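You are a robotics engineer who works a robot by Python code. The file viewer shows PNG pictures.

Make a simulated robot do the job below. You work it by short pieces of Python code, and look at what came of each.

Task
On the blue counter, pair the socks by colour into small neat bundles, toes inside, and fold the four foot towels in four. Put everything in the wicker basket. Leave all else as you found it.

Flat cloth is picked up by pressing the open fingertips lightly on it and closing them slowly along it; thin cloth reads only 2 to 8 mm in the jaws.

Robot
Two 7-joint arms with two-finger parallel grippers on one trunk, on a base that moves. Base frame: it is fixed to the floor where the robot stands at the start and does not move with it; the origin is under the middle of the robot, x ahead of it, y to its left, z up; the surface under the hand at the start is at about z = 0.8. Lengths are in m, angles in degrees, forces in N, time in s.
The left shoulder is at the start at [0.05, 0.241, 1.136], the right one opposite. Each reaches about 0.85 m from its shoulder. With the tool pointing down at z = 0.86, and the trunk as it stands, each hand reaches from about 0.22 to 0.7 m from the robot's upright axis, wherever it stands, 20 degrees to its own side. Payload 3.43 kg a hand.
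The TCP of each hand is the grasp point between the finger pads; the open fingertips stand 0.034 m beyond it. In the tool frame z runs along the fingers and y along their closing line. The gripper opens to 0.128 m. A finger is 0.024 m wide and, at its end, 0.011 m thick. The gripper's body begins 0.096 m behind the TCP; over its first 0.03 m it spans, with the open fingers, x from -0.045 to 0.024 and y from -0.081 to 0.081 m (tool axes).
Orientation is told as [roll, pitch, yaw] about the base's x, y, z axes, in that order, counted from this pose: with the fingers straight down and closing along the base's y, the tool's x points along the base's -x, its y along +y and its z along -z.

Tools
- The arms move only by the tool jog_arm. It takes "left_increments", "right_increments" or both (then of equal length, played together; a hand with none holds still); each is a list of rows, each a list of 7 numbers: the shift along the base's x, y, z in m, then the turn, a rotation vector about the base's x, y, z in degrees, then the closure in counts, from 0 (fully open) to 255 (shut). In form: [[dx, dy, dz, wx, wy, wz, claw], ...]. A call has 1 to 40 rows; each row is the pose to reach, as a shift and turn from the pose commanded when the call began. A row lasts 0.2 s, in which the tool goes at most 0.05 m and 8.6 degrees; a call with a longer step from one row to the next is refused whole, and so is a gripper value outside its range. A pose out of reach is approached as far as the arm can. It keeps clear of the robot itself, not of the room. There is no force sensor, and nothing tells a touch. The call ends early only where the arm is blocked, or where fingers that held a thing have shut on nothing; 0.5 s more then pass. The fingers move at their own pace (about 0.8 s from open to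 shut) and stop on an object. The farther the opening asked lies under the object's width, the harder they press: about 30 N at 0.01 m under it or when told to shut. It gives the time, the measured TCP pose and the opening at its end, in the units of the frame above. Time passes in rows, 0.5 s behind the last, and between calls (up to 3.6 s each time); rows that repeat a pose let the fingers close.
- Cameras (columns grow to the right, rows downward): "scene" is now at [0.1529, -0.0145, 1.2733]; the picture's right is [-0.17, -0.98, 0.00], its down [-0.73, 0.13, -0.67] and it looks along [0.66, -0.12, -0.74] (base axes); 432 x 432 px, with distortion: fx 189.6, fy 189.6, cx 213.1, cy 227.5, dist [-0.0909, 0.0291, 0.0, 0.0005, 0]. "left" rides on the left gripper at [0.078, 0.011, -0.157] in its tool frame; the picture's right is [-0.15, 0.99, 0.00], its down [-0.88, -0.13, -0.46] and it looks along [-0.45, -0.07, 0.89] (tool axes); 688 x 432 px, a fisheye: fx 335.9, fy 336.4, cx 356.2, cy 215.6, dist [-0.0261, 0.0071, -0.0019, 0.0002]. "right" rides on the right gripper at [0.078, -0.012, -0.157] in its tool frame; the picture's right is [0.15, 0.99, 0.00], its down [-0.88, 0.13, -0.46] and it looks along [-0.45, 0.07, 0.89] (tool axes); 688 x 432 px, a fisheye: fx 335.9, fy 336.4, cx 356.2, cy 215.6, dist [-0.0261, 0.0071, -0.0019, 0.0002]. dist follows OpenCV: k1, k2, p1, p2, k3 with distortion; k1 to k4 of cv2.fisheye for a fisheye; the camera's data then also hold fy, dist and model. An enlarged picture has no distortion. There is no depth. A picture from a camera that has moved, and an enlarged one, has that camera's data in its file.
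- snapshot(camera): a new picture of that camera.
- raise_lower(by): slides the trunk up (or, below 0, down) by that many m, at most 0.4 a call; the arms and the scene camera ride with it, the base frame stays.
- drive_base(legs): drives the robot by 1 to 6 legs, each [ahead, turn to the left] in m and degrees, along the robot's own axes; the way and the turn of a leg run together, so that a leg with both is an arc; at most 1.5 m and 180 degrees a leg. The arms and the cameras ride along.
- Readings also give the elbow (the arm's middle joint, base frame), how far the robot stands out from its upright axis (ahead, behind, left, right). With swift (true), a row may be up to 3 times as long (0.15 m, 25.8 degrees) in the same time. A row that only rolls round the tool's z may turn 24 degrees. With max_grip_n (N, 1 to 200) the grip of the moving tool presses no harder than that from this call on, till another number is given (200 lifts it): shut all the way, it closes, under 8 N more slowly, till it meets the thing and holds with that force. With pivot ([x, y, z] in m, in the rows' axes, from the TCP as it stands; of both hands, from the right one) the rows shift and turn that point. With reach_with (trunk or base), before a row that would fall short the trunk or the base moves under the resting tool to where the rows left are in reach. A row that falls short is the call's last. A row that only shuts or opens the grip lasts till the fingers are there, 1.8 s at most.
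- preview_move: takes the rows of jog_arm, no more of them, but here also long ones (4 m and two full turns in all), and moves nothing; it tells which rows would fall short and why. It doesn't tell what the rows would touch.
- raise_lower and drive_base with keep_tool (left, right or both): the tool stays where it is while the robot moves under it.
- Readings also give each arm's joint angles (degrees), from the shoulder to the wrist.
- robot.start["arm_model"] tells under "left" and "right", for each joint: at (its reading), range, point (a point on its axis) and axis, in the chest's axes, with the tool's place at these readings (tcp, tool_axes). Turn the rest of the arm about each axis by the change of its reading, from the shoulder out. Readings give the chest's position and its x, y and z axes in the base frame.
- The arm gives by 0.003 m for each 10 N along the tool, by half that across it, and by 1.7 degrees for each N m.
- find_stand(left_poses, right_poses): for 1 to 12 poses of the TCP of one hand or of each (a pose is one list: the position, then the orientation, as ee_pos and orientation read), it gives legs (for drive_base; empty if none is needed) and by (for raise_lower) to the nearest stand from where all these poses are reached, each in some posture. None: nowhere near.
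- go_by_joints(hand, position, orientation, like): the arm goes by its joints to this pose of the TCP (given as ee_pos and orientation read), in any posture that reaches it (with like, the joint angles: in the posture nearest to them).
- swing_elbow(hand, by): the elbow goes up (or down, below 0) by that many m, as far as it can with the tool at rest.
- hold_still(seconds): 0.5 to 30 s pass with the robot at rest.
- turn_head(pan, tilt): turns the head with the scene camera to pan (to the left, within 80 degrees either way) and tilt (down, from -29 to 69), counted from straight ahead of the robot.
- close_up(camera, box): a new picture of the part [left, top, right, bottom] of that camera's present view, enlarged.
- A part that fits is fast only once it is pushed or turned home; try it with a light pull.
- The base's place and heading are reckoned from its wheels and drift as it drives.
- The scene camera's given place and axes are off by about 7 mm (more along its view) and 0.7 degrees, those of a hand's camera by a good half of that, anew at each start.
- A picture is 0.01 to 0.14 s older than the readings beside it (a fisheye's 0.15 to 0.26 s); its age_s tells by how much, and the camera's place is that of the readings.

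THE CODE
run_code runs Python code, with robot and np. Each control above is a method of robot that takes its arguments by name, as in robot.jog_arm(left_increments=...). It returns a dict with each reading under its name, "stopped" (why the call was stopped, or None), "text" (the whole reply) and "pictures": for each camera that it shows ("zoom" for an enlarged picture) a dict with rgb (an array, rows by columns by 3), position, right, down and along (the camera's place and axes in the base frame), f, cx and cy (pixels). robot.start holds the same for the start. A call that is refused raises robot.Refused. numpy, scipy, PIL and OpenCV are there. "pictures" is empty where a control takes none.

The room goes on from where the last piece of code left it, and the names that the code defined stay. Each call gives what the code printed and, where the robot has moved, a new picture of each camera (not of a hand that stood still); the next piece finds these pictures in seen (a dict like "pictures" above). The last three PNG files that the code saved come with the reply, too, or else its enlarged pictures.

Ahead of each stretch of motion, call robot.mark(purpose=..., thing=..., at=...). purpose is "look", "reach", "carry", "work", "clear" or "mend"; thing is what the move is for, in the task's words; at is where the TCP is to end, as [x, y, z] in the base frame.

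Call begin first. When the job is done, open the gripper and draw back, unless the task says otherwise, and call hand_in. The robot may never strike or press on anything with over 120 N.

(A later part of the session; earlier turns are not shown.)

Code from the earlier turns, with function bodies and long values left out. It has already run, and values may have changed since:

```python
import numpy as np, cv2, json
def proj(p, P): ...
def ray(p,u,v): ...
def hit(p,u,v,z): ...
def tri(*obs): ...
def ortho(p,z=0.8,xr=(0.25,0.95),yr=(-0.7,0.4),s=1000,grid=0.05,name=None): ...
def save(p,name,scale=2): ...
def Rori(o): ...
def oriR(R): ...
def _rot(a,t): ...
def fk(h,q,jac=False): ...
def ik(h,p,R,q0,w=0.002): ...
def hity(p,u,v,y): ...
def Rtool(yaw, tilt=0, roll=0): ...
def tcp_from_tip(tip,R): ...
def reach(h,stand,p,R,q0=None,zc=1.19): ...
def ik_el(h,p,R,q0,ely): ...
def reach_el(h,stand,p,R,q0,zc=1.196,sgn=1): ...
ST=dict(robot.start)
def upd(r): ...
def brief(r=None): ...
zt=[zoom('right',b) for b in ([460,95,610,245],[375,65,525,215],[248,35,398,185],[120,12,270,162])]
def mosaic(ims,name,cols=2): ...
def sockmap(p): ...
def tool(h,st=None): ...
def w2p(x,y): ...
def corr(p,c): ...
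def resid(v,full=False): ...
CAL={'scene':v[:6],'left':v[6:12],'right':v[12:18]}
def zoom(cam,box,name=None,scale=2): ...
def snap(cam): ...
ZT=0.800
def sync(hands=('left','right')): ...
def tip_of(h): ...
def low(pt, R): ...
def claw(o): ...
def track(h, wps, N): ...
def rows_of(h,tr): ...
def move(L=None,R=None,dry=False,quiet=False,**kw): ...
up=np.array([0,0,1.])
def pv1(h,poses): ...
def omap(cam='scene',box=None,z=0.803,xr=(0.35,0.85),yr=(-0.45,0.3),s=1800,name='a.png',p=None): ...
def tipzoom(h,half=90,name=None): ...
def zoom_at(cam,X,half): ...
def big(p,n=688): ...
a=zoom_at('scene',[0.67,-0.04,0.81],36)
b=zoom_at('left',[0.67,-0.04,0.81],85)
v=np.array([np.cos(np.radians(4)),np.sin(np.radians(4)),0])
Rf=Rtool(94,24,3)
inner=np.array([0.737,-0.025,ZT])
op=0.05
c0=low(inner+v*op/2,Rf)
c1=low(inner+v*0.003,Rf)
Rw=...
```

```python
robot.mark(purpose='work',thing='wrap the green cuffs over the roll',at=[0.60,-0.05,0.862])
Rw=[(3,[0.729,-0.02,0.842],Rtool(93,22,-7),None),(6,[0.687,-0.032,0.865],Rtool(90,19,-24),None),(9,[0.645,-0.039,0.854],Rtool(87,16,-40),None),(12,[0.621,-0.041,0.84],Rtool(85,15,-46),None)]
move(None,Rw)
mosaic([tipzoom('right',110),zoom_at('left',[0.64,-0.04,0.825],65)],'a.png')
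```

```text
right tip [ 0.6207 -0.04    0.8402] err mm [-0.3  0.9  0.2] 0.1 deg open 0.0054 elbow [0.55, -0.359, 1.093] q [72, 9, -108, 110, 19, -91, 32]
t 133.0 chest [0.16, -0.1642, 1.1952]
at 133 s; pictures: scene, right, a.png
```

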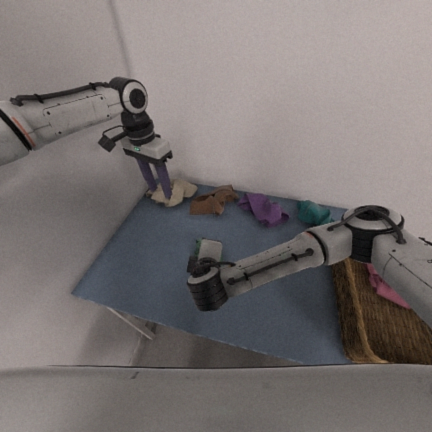

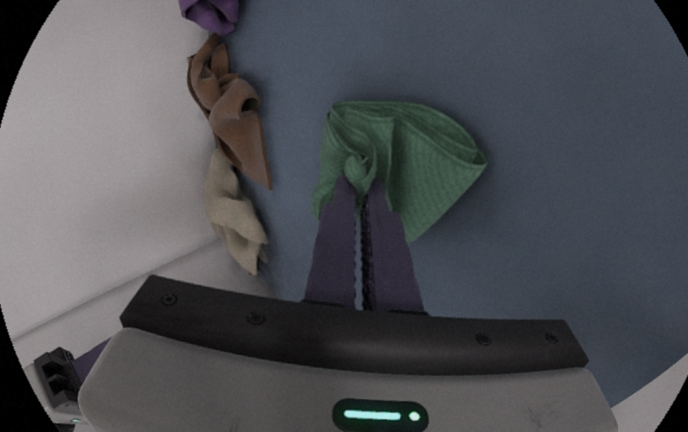

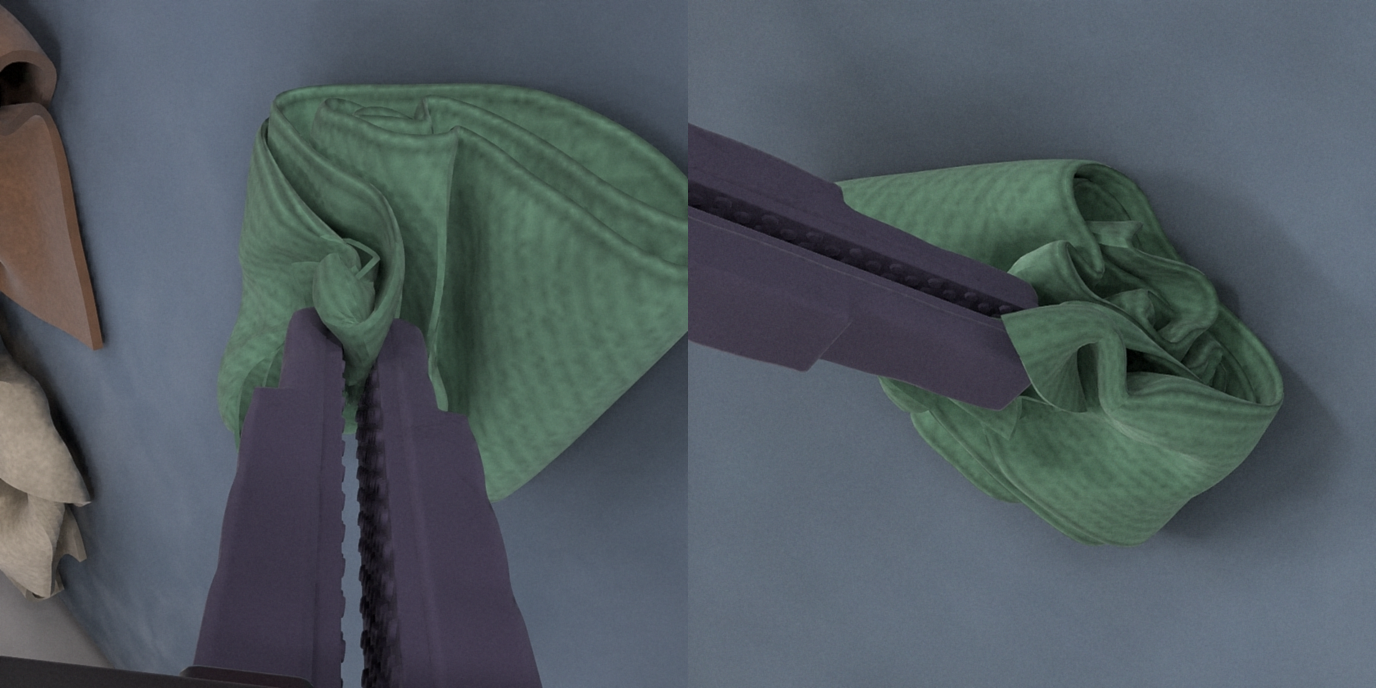

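```python
t0=tip_of('right'); w=np.array([-1,0,0.])
robot.mark(purpose='clear',thing='green bundle',at=[0.635,-0.055,0.915])
Rw=[(2,t0+w*0.004+0.002*up,None,0.018),(5,t0+w*0.028+0.002*up,None,0.022),(8,t0+w*0.048+0.035*up,Rtool(86,12,-35),0.04),(15,[0.632,-0.05,0.885],Rtool(88,6,3),0.09)]
move(None,Rw)
a=zoom_at('right',[0.62,-0.045,0.82],110)
mosaic([a,zoom_at('left',[0.63,-0.04,0.825],60)],'a.png')
ortho(a,z=0.815,xr=(0.52,0.72),yr=(-0.14,0.06),s=4000,grid=0.02,name='b.png')
```

```text
right tip [ 0.6314 -0.049   0.8848] err mm [-0.3  1.  -0.2] 0.4 deg open 0.0904 elbow [0.559, -0.364, 1.123] q [76, 10, -77, 78, 78, -92, -11]
t 136.5 chest [0.1602, -0.1639, 1.1953]
at 136 s; pictures: scene, right, a.png, b.png
```

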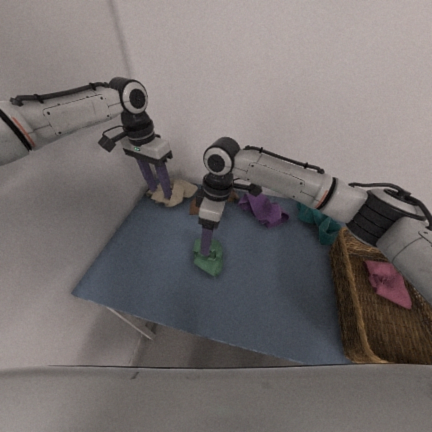

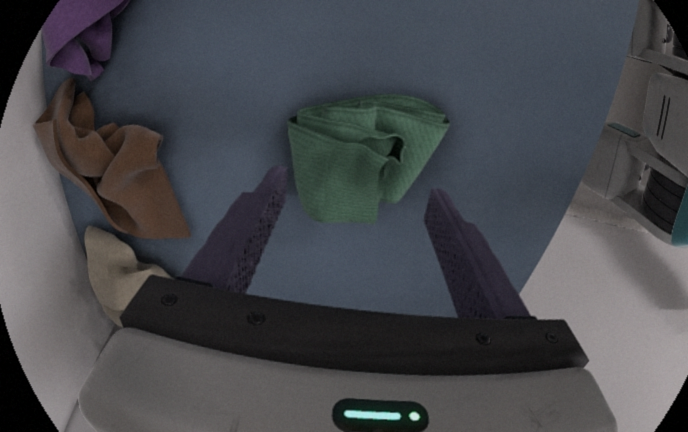

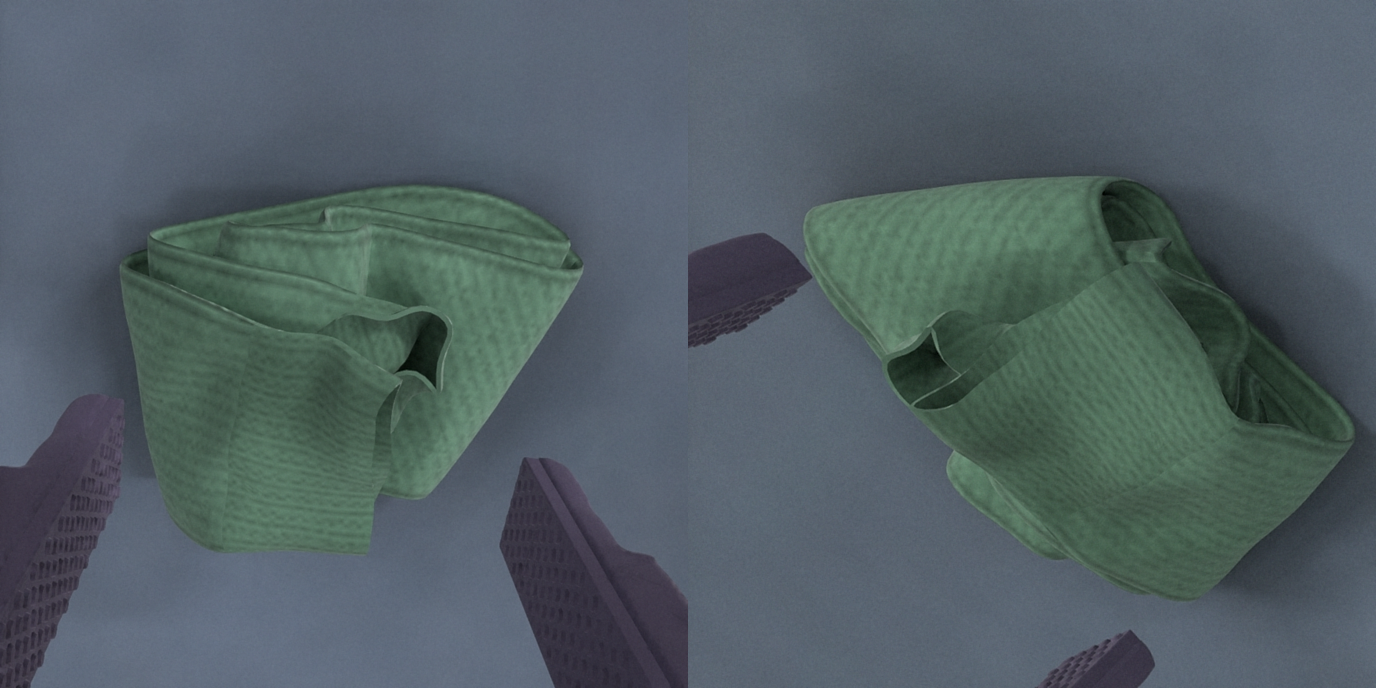

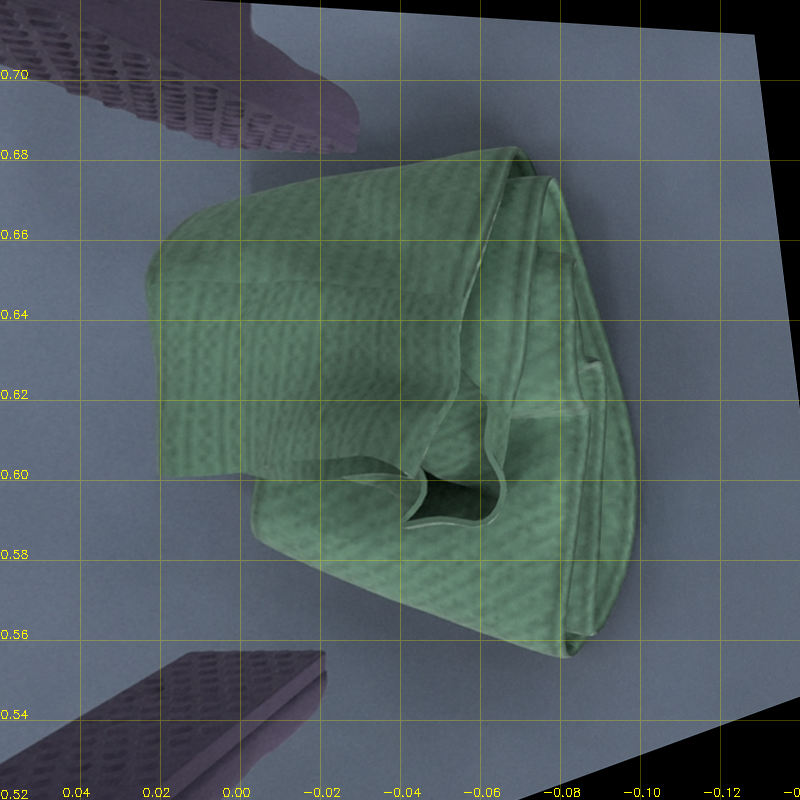

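```python
robot.mark(purpose='reach',thing='green bundle',at=[0.612,-0.042,0.843])
c0=np.array([0.644,-0.042,ZT]); Rf=Rtool(90,4,7)
Rw=[(3,c0+0.05*up,Rf,0.09),(7,c0+0.0062*up,None,None),(8,None,None,None),(17,[0.613,-0.042,0.8088],Rtool(90,4,10),0.0),(19,None,None,None)]
move(None,Rw)
mosaic([tipzoom('right',110),zoom_at('left',[0.61,-0.04,0.825],60)],'a.png')
```

```text
right tip [ 0.6134 -0.0403  0.8105] err mm [0.4 1.7 1.7] 0.3 deg open 0.0166 elbow [0.546, -0.337, 1.091] q [70, 5, -80, 66, 79, -88, -19]
t 140.3 chest [0.1598, -0.1642, 1.1961]
at 140 s; pictures: scene, right, a.png
```

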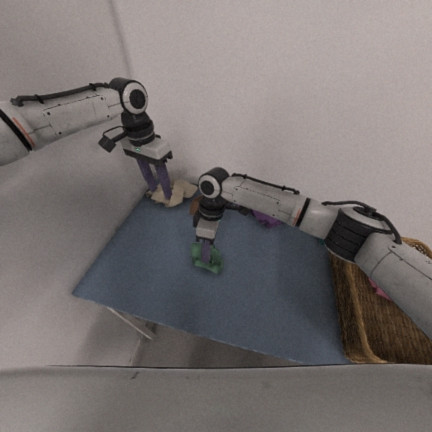

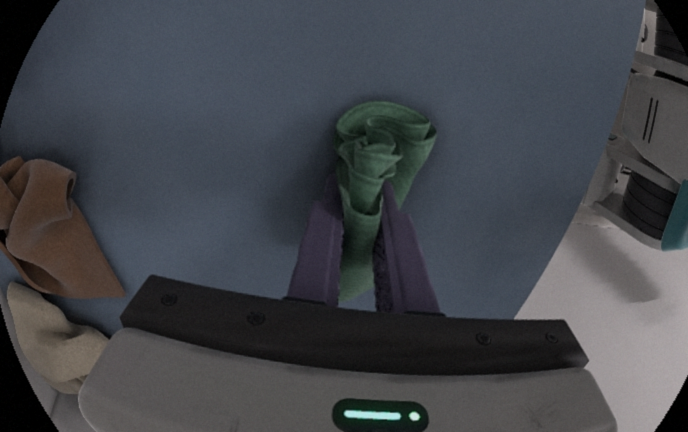

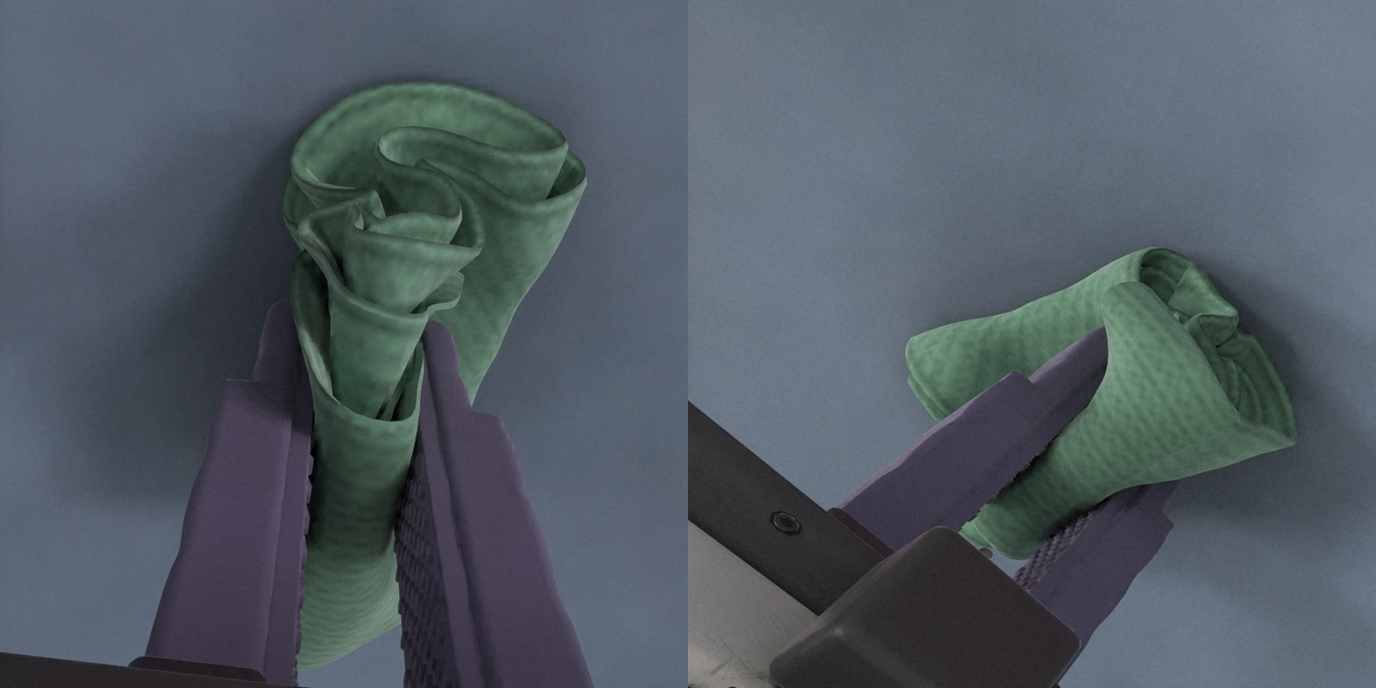

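```python
robot.mark(purpose='carry',thing='green bundle into the wicker basket',at=[0.64,-0.505,0.856])
Rw=[(4,[0.612,-0.07,0.895],Rtool(90,3,5),None),(11,[0.603,-0.32,0.99],Rtool(89,0,0),None),(16,[0.596,-0.485,0.98],Rtool(88,0,0),None),(20,[0.592,-0.507,0.90],None,None),(22,[0.595,-0.507,0.868],Rtool(88,0,5),None),
    (26,[0.622,-0.505,0.836],Rtool(88,0,8),None),(28,[0.638,-0.505,0.823],Rtool(88,0,4),None),(29,None,None,None),
    (33,[0.658,-0.505,0.824],Rtool(88,0,2),0.06),(37,[0.656,-0.505,0.89],Rtool(88,0,0),None),(40,[0.645,-0.50,0.965],None,None)]
move(None,Rw)
a=zoom_at('right',[0.64,-0.55,0.82],125)
mosaic([a,big(zoom_at('scene',[0.64,-0.55,0.82],40))],'a.png')
ortho(a,z=0.82,xr=(0.52,0.74),yr=(-0.70,-0.42),s=4000,grid=0.02,name='b.png')
```

```text
right tip [ 0.6453 -0.499   0.9652] err mm [0.3 1.1 0.2] 0.2 deg open 0.0594 elbow [0.401, -0.6659, 1.183] q [76, 78, -66, 105, 90, -100, -50]
t 148.8 chest [0.16, -0.1642, 1.1957]
at 149 s; pictures: scene, right, a.png, b.png
```

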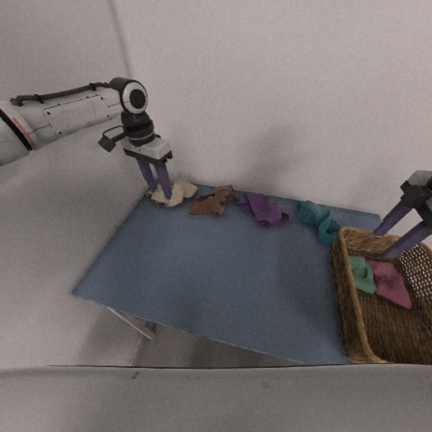

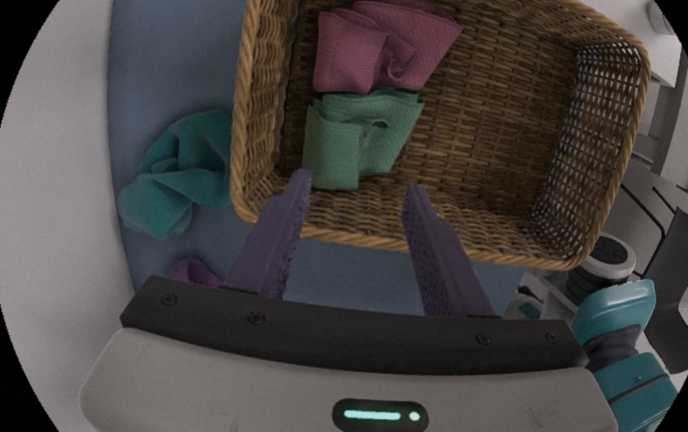

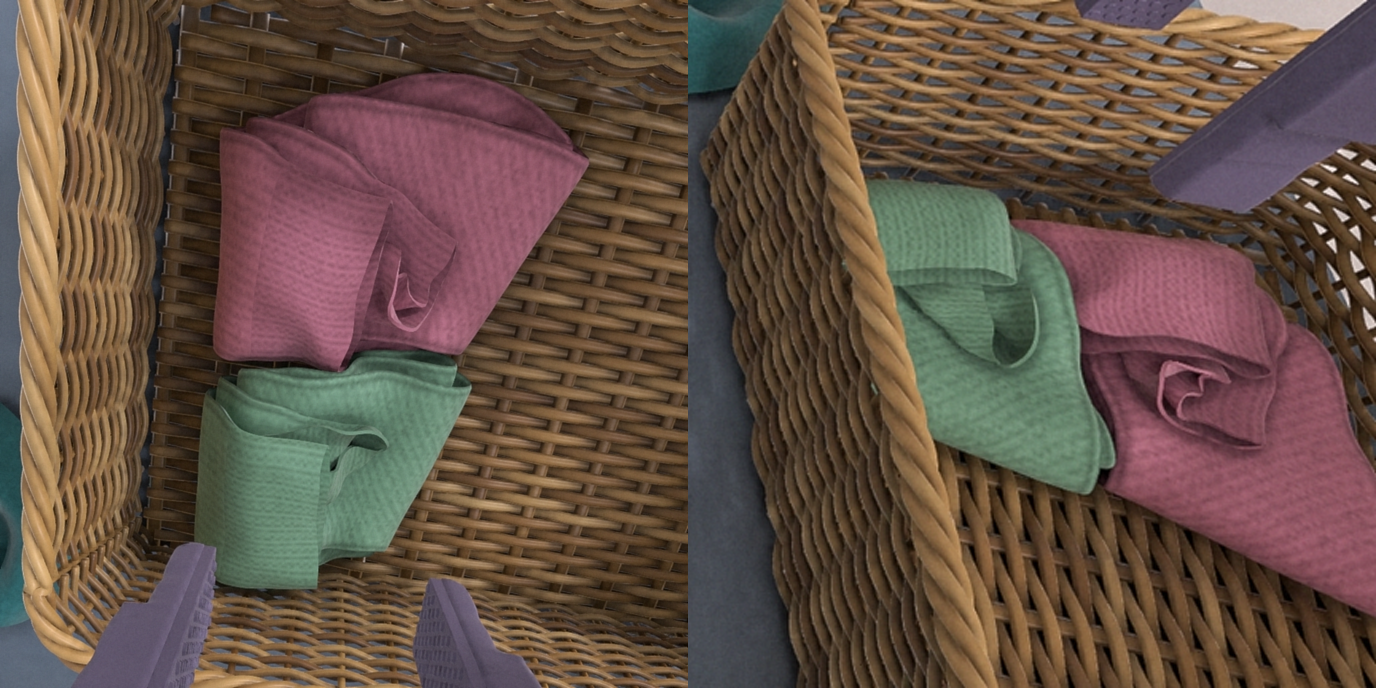

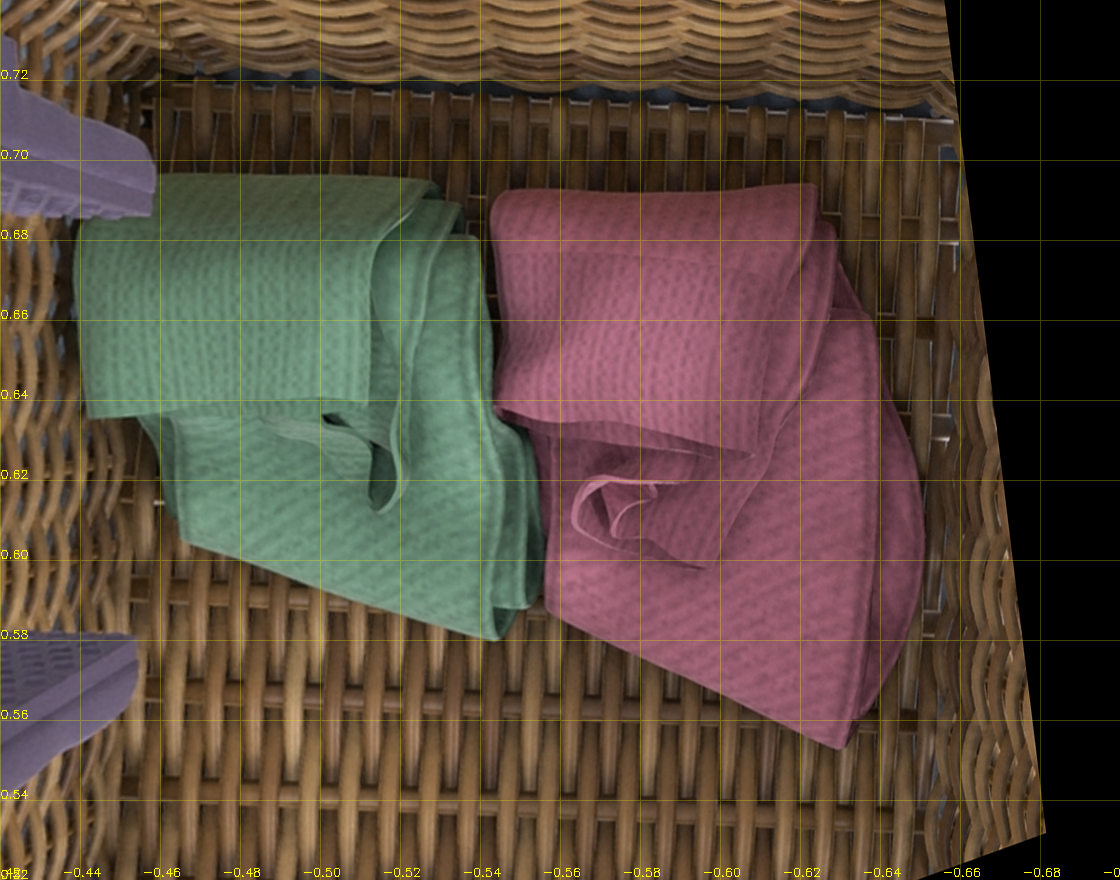

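```python
cs=[[0.92,0.19,0.82],[0.9,-0.01,0.82],[0.88,-0.22,0.82],[0.86,-0.46,0.82]]
zs_=[zoom_at('scene',c,32) for c in cs]
mosaic([big(z) for z in zs_],'a.png')
zt_c=[corr(z,CAL['right']) for z in zt]
save(zt_c[2],'b.png',2)
```

```text
at 149 s; pictures: a.png, b.png
```

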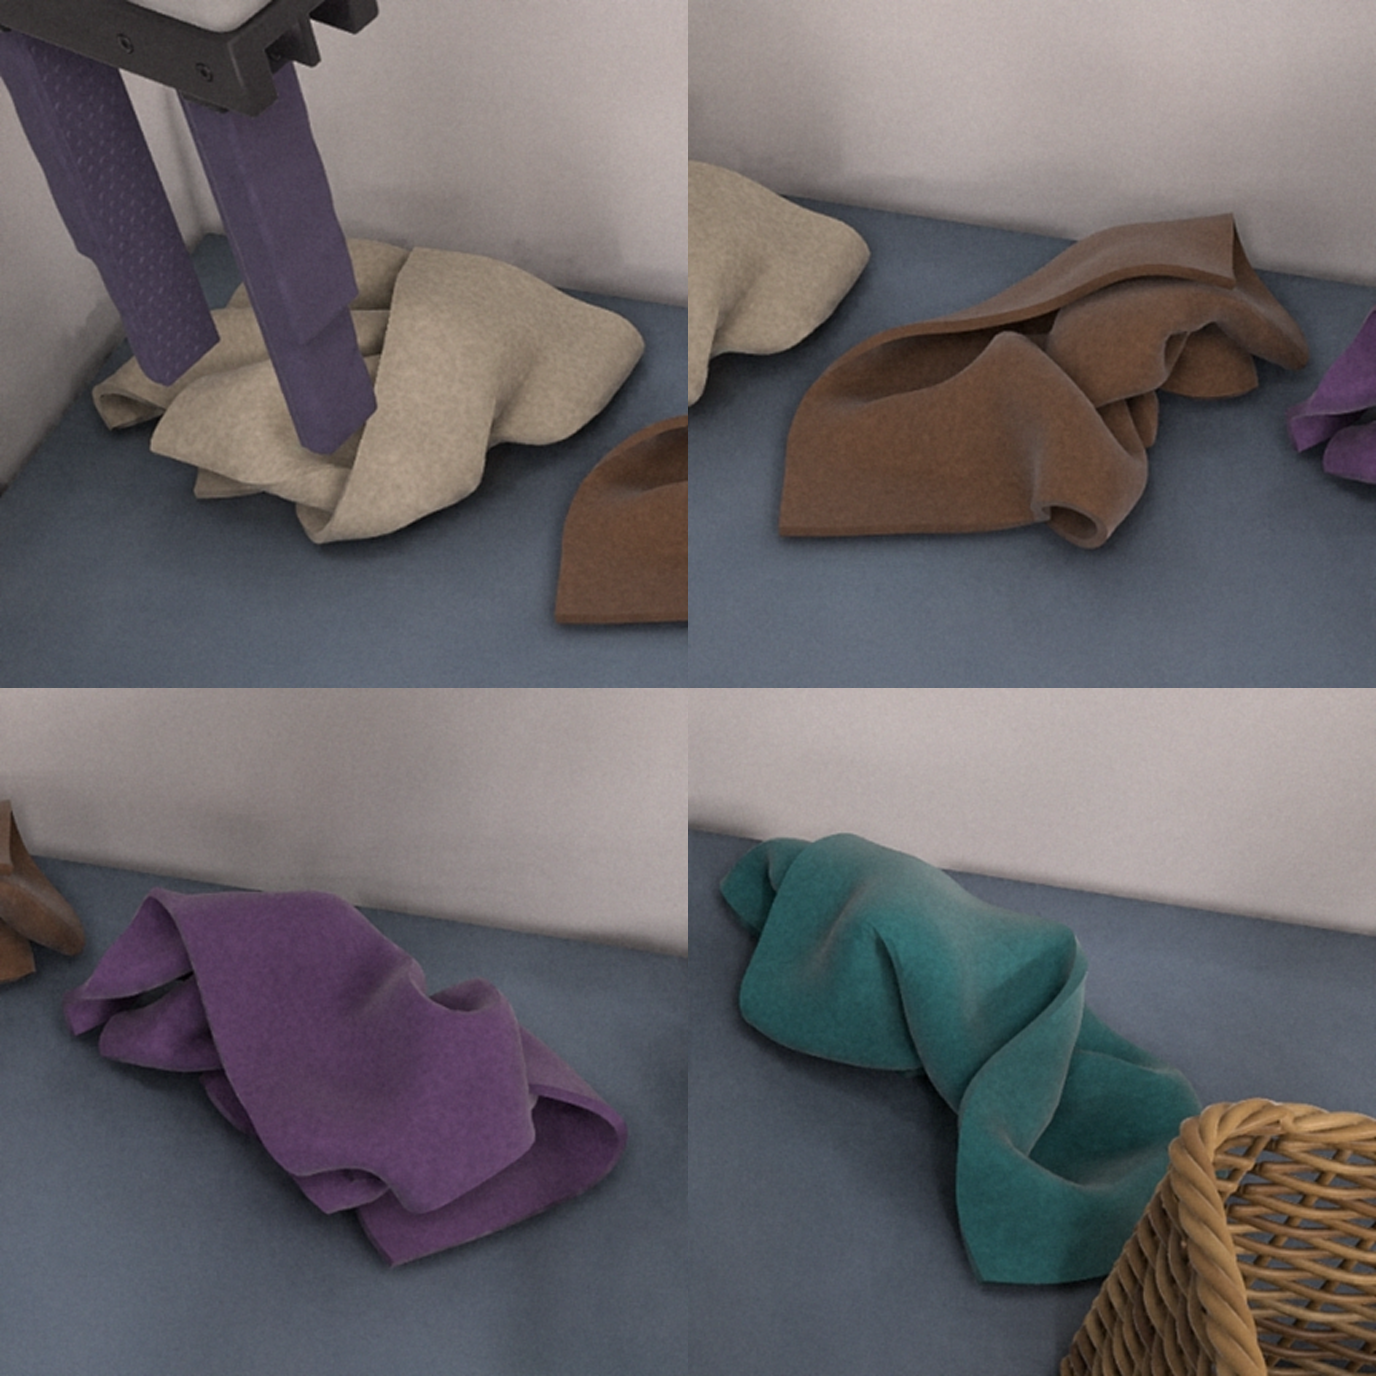

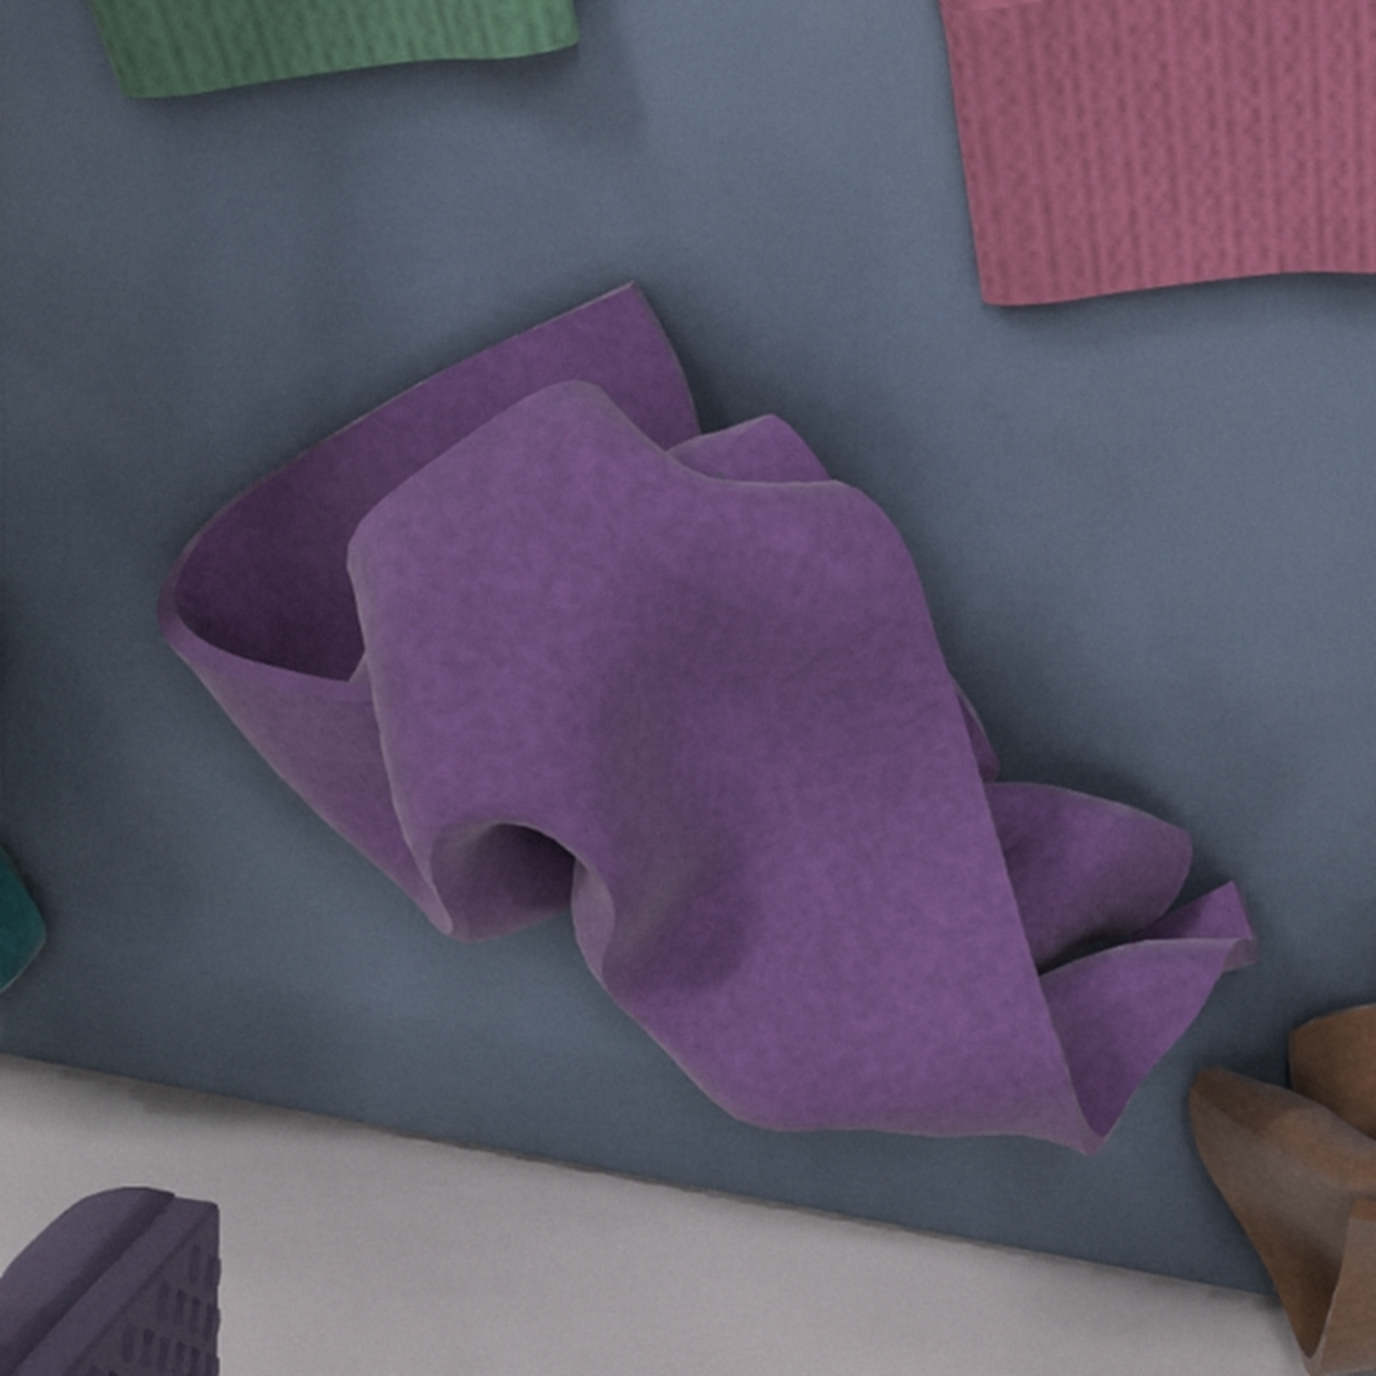

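```python
k=432/688
print(tri((zs_[2],395*k,580*k),(zt_c[2],632/2,283/2)))
print('overhang',tri((zs_[2],435*k,524*k),(zt_c[2],578/2,380/2)))
print('second',tri((zs_[2],330*k,524*k),(zt_c[2],772/2,415/2)))
print([hit(zt_c[2],a/2,b/2,0.803).round(3) for a,b in[(632,283),(420,383),(690,385)]])
mosaic([ortho(zt_c[2],z=0.803,xr=(0.75,0.92),yr=(-0.34,-0.17),s=4000,grid=0.02),ortho(zs_[2],z=0.803,xr=(0.75,0.92),yr=(-0.34,-0.17),s=4000,grid=0.02)],'a.png')
```

```text
(array([ 0.79268127, -0.24340136,  0.79604862]), [0.0006849253937055573, 0.0006849253937054908])
overhang (array([ 0.79554589, -0.24929326,  0.82508913]), [0.0021026893532798898, 0.002102689353279868])
second (array([ 0.80578156, -0.21761473,  0.80641802]), [0.0009814803619552224, 0.0009814803619551903])
[array([ 0.789, -0.242,  0.803]), array([ 0.813, -0.278,  0.803]), array([ 0.805, -0.231,  0.803])]
at 149 s; pictures: a.png
```

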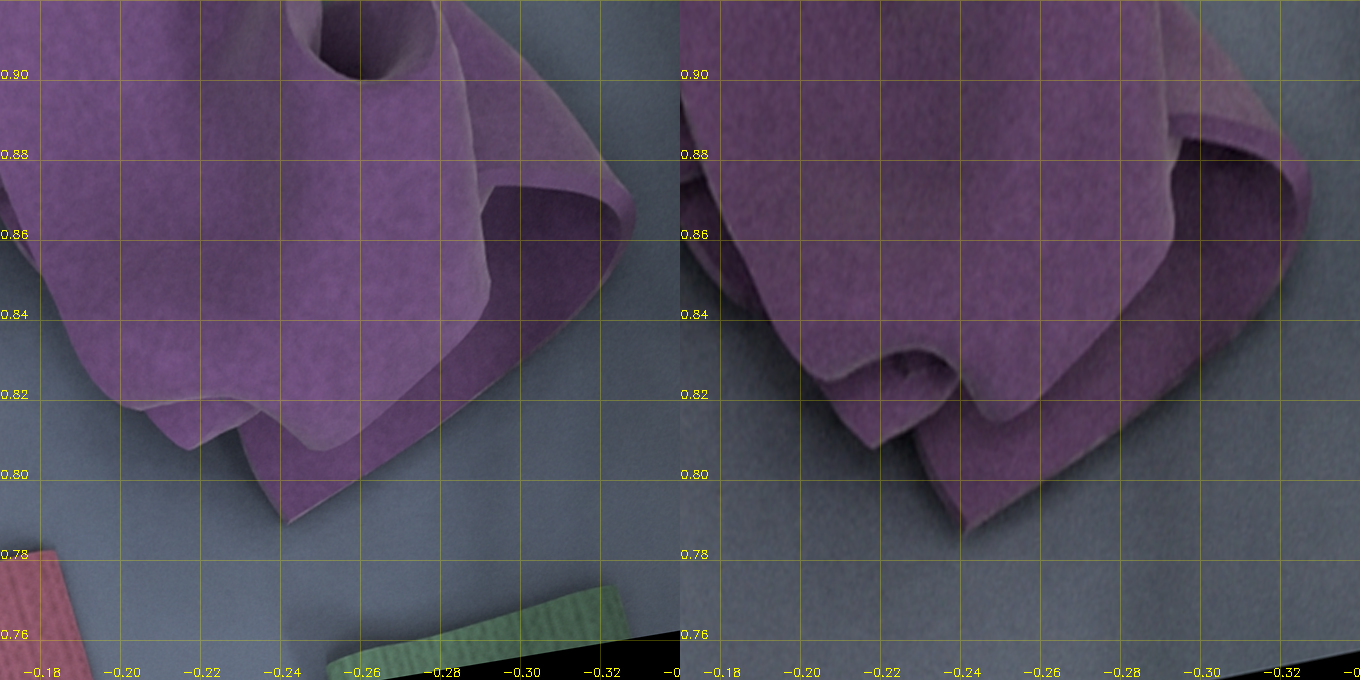

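```python
def chestT():
    return np.array(ST['chest position']),np.array(ST['chest axes']).T
def elbow_bound(p,R):
    c,Rc=chestT(); S_=c+Rc@np.array([0.05,0.2412,0]); W=p-0.236*R[:,2]; d=W-S_; D=np.linalg.norm(d); L1,L2=0.3107,0.3005
    a=(L1**2-L2**2+D*D)/(2*D); h=np.sqrt(max(L1**2-a*a,0)); n=d/D
    return S_[1]+a*n[1]+h*np.sqrt(1-n[1]**2),D
_move=move
def move(L=None,R=None,dry=False,ymax=0.288,**kw):
    if L:
        N=max(w[-1][0] for w in(L,R) if w); tr=track('left',L,N); b=[elbow_bound(p,Rm)[0] for p,Rm,o in tr]
        ext=max(max((p+Rm@np.array([x,y,z]))[1] for x,y,z in[(-0.045,0.085,-0.1),(-0.045,-0.085,-0.1),(0.03,0.085,-0.15),(0.03,-0.085,-0.15),(0.1,0,-0.16),(0,0,-0.28)]) for p,Rm,o in tr)
        if dry or max(b)>ymax or ext>0.305: print('left elbow y bound max %.3f at row %d, hand ext %.3f'%(max(b),int(np.argmax(b))+1,ext))
        if not dry and (max(b)>ymax or ext>0.305): raise RuntimeError('wall')
    return _move(L,R,dry=dry,**kw)
print(tri((zs_[1],(779-688)*k,535*k),(zt_c[1],1281-688,222)))
mosaic([ortho(zt_c[1],z=0.803,xr=(0.77,0.94),yr=(-0.07,0.10),s=4000,grid=0.02),ortho(zs_[1],z=0.803,xr=(0.77,0.94),yr=(-0.07,0.10),s=4000,grid=0.02)],'a.png')
```

```text
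(array([0.8072592 , 0.07177644, 0.7966284 ]), [0.0014652804587366646, 0.0014652804587364193])
at 149 s; pictures: a.png
```

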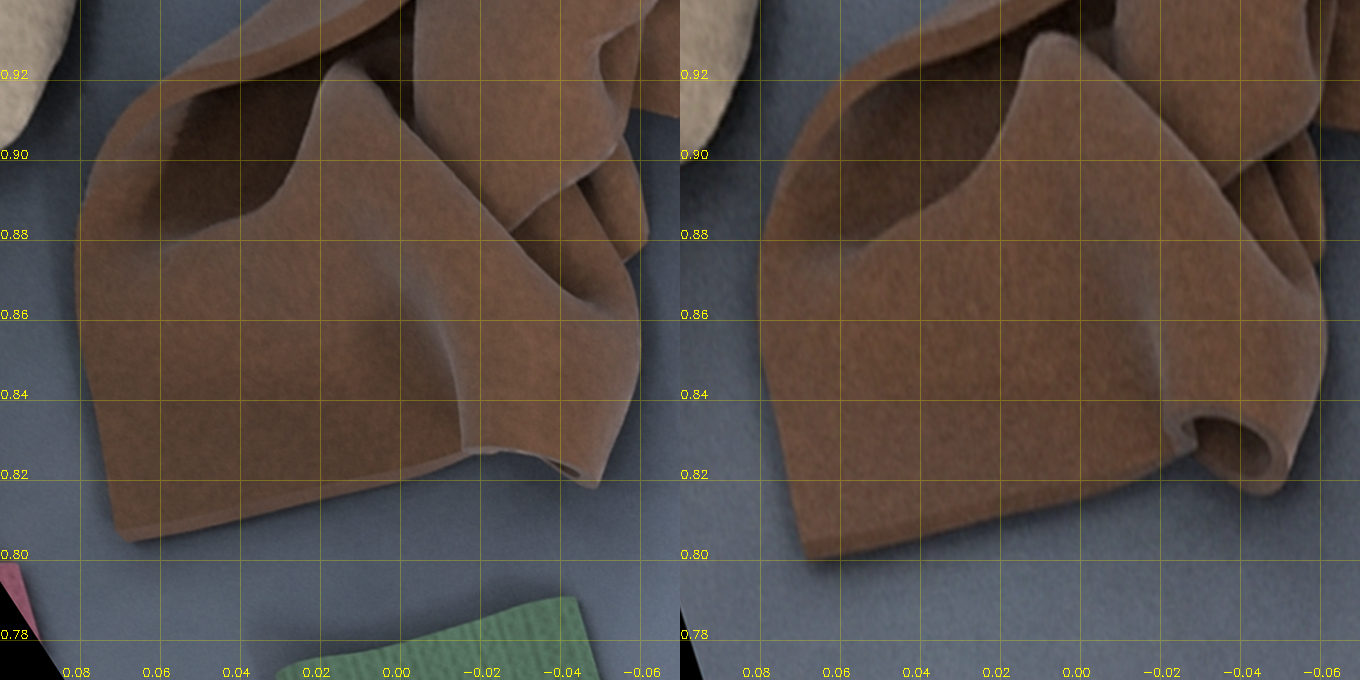

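```python
def pinch_pts(corner,yaw,tilt,side,along=0.012,bite=0.033,out=0.005,dz=0.0003,roll=3):
    # side=+1: the towel's edge is on the tool's left; the ridge runs along yaw
    e=np.array([np.cos(np.radians(yaw)),np.sin(np.radians(yaw)),0]); n=-side*np.array([-e[1],e[0],0])
    R=Rtool(yaw,tilt,-side*roll); c=np.array([corner[0],corner[1],ZT+dz])+along*e
    return low(c+n*(bite-out)/2,R),low(c+n*(bite-0.003),R),R,bite+out
c0,c1,Rf,op=pinch_pts((0.803,0.07),11,25,+1)
robot.mark(purpose='reach',thing='corner of the brown towel',at=(c1-0.034*Rf[:,2]).tolist())
Lw=[(8,c0+[-0.015,0,0.045],Rf,op),(12,c0,None,None),(13,None,None,None),(19,c1,None,0.0),(21,None,None,None)]
Rw=[(10,[0.63,-0.36,1.0],Rtool(88,45),0.06)]
move(Lw,Rw)
save(tipzoom('left',100),'a.png',1)
```

```text
left tip [0.8312 0.047  0.8076] err mm [-0.1  1.7  2.2] 0.4 deg open 0.0043 elbow [0.455, 0.158, 1.14] q [80, 6, -104, 46, 76, -52, 49]
right tip [ 0.6301 -0.3592  1.0002] err mm [0.  0.8 0.3] 0.3 deg open 0.0594 elbow [0.355, -0.685, 1.191] q [69, 87, -69, 106, 129, -68, -66]
t 153.1 chest [0.1595, -0.1642, 1.1959]
at 153 s; pictures: scene, right, left, a.png
```

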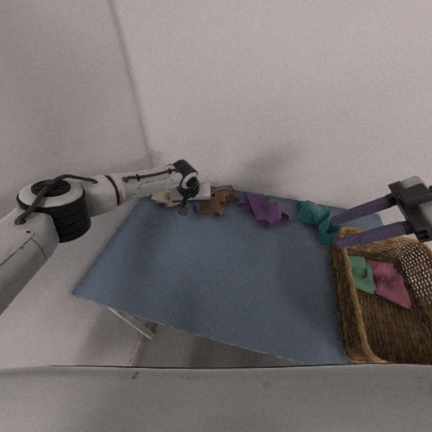

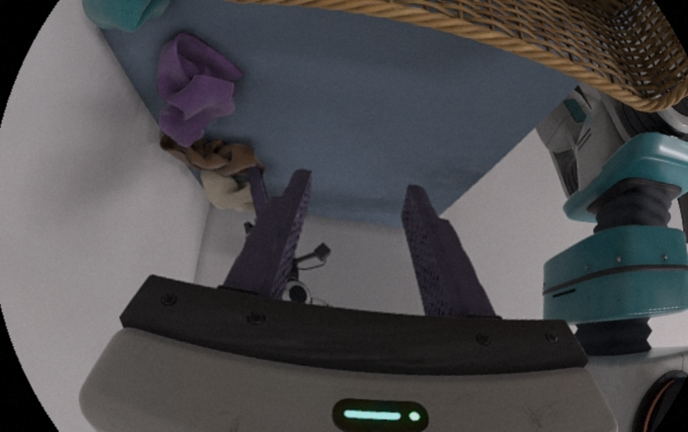

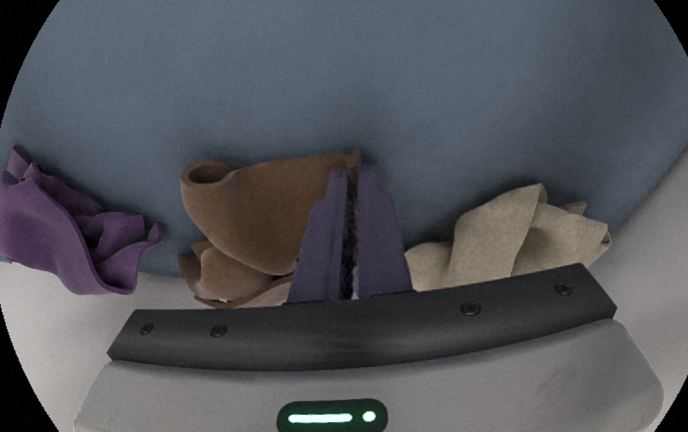

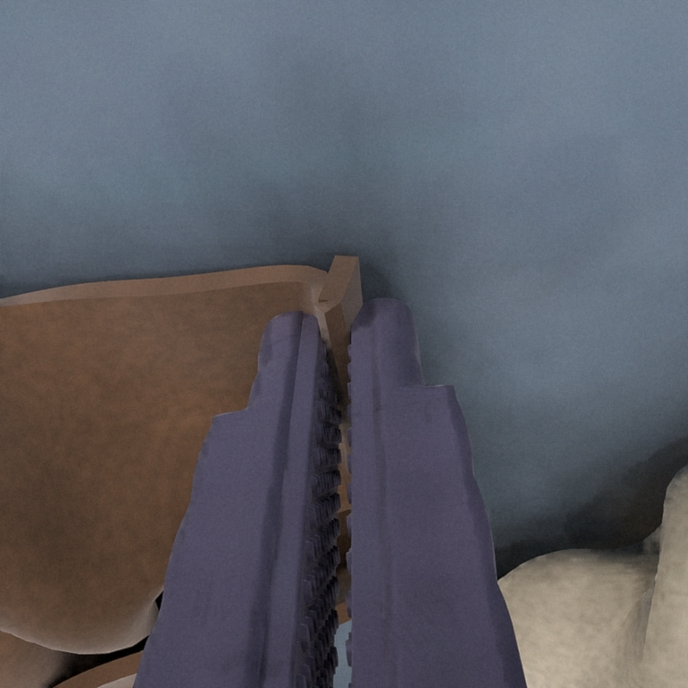

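```python
Rh=Rtool(-65,50); hp=np.array([0.70,-0.11,1.23])
robot.mark(purpose='carry',thing='brown towel',at=(hp-0.034*Rh[:,2]).tolist())
Lw=[(5,[0.80,0.02,0.94],Rtool(-8,28),None),(11,[0.74,-0.05,1.12],Rtool(-42,40),None),(17,hp,Rh,None)]
move(Lw,None)
def views3(X,half_s=75,half_h=170):
    a=zoom_at('scene',X,half_s); b=zoom('right',[0,0,688,30]); c=zoom('left',[0,0,688,30]); return a,b,c
a,b,c=views3([0.7,-0.13,1.03])
mosaic([big(a),b,c],'a.png',3)
```

```text
left tip [ 0.6999 -0.1091  1.2303] err mm [-0.2  0.9  0.2] 0.3 deg open 0.004 elbow [0.406, 0.254, 1.272] q [104, 26, -72, 78, 115, -68, -20]
t 157.0 chest [0.1601, -0.1642, 1.1954]
at 157 s; pictures: scene, left
```

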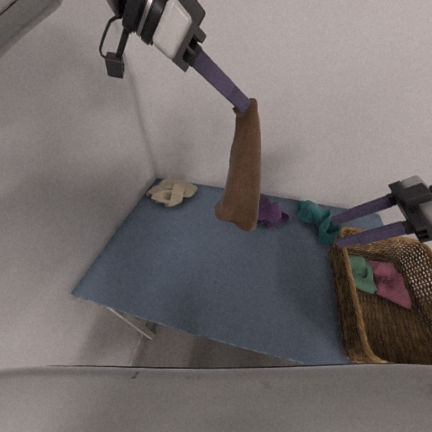

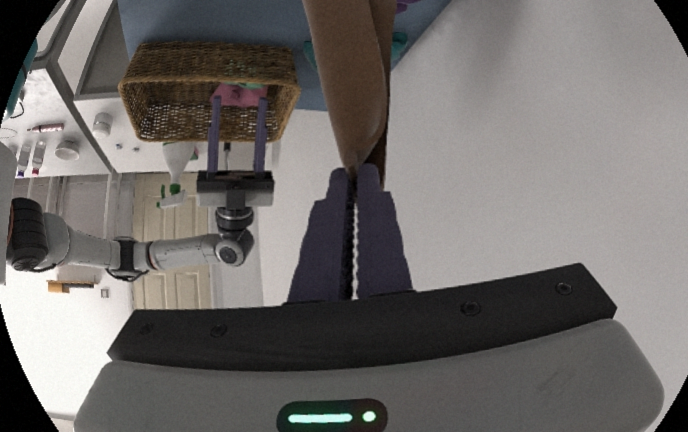

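View /workdir/runs/start0/a.png

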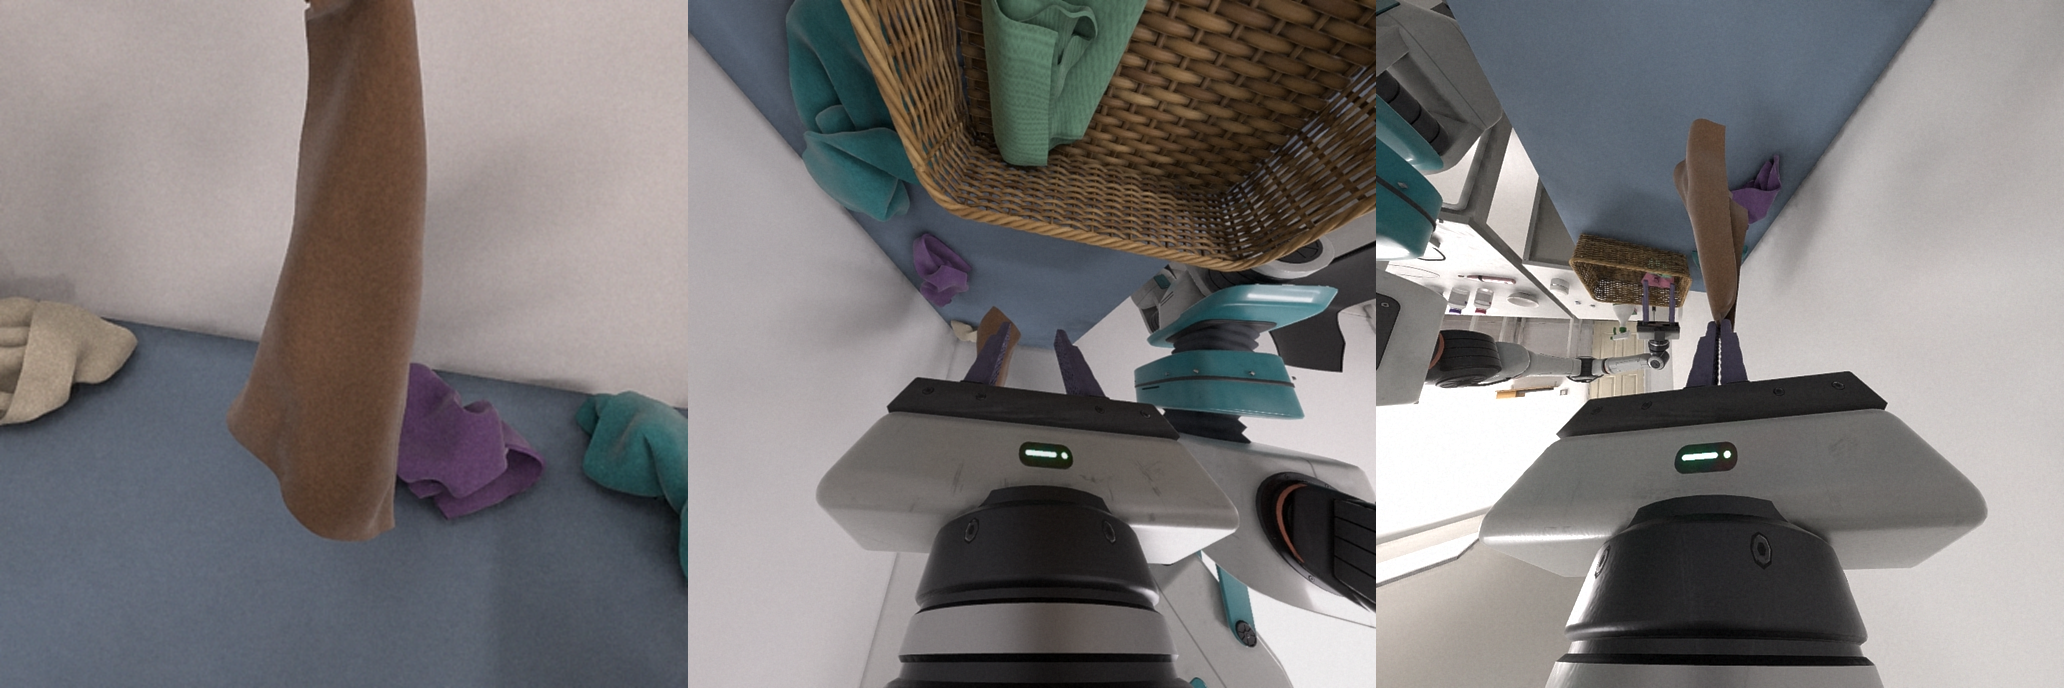

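```python
a=zoom('scene',[195,160,285,250]); b=zoom('right',[225,135,345,255]); c=zoom('left',[260,0,430,60]); c2=zoom('left',[250,0,450,200])
mosaic([big(a),b,c,c2],'a.png')
```

```text
at 161 s; pictures: a.png
```

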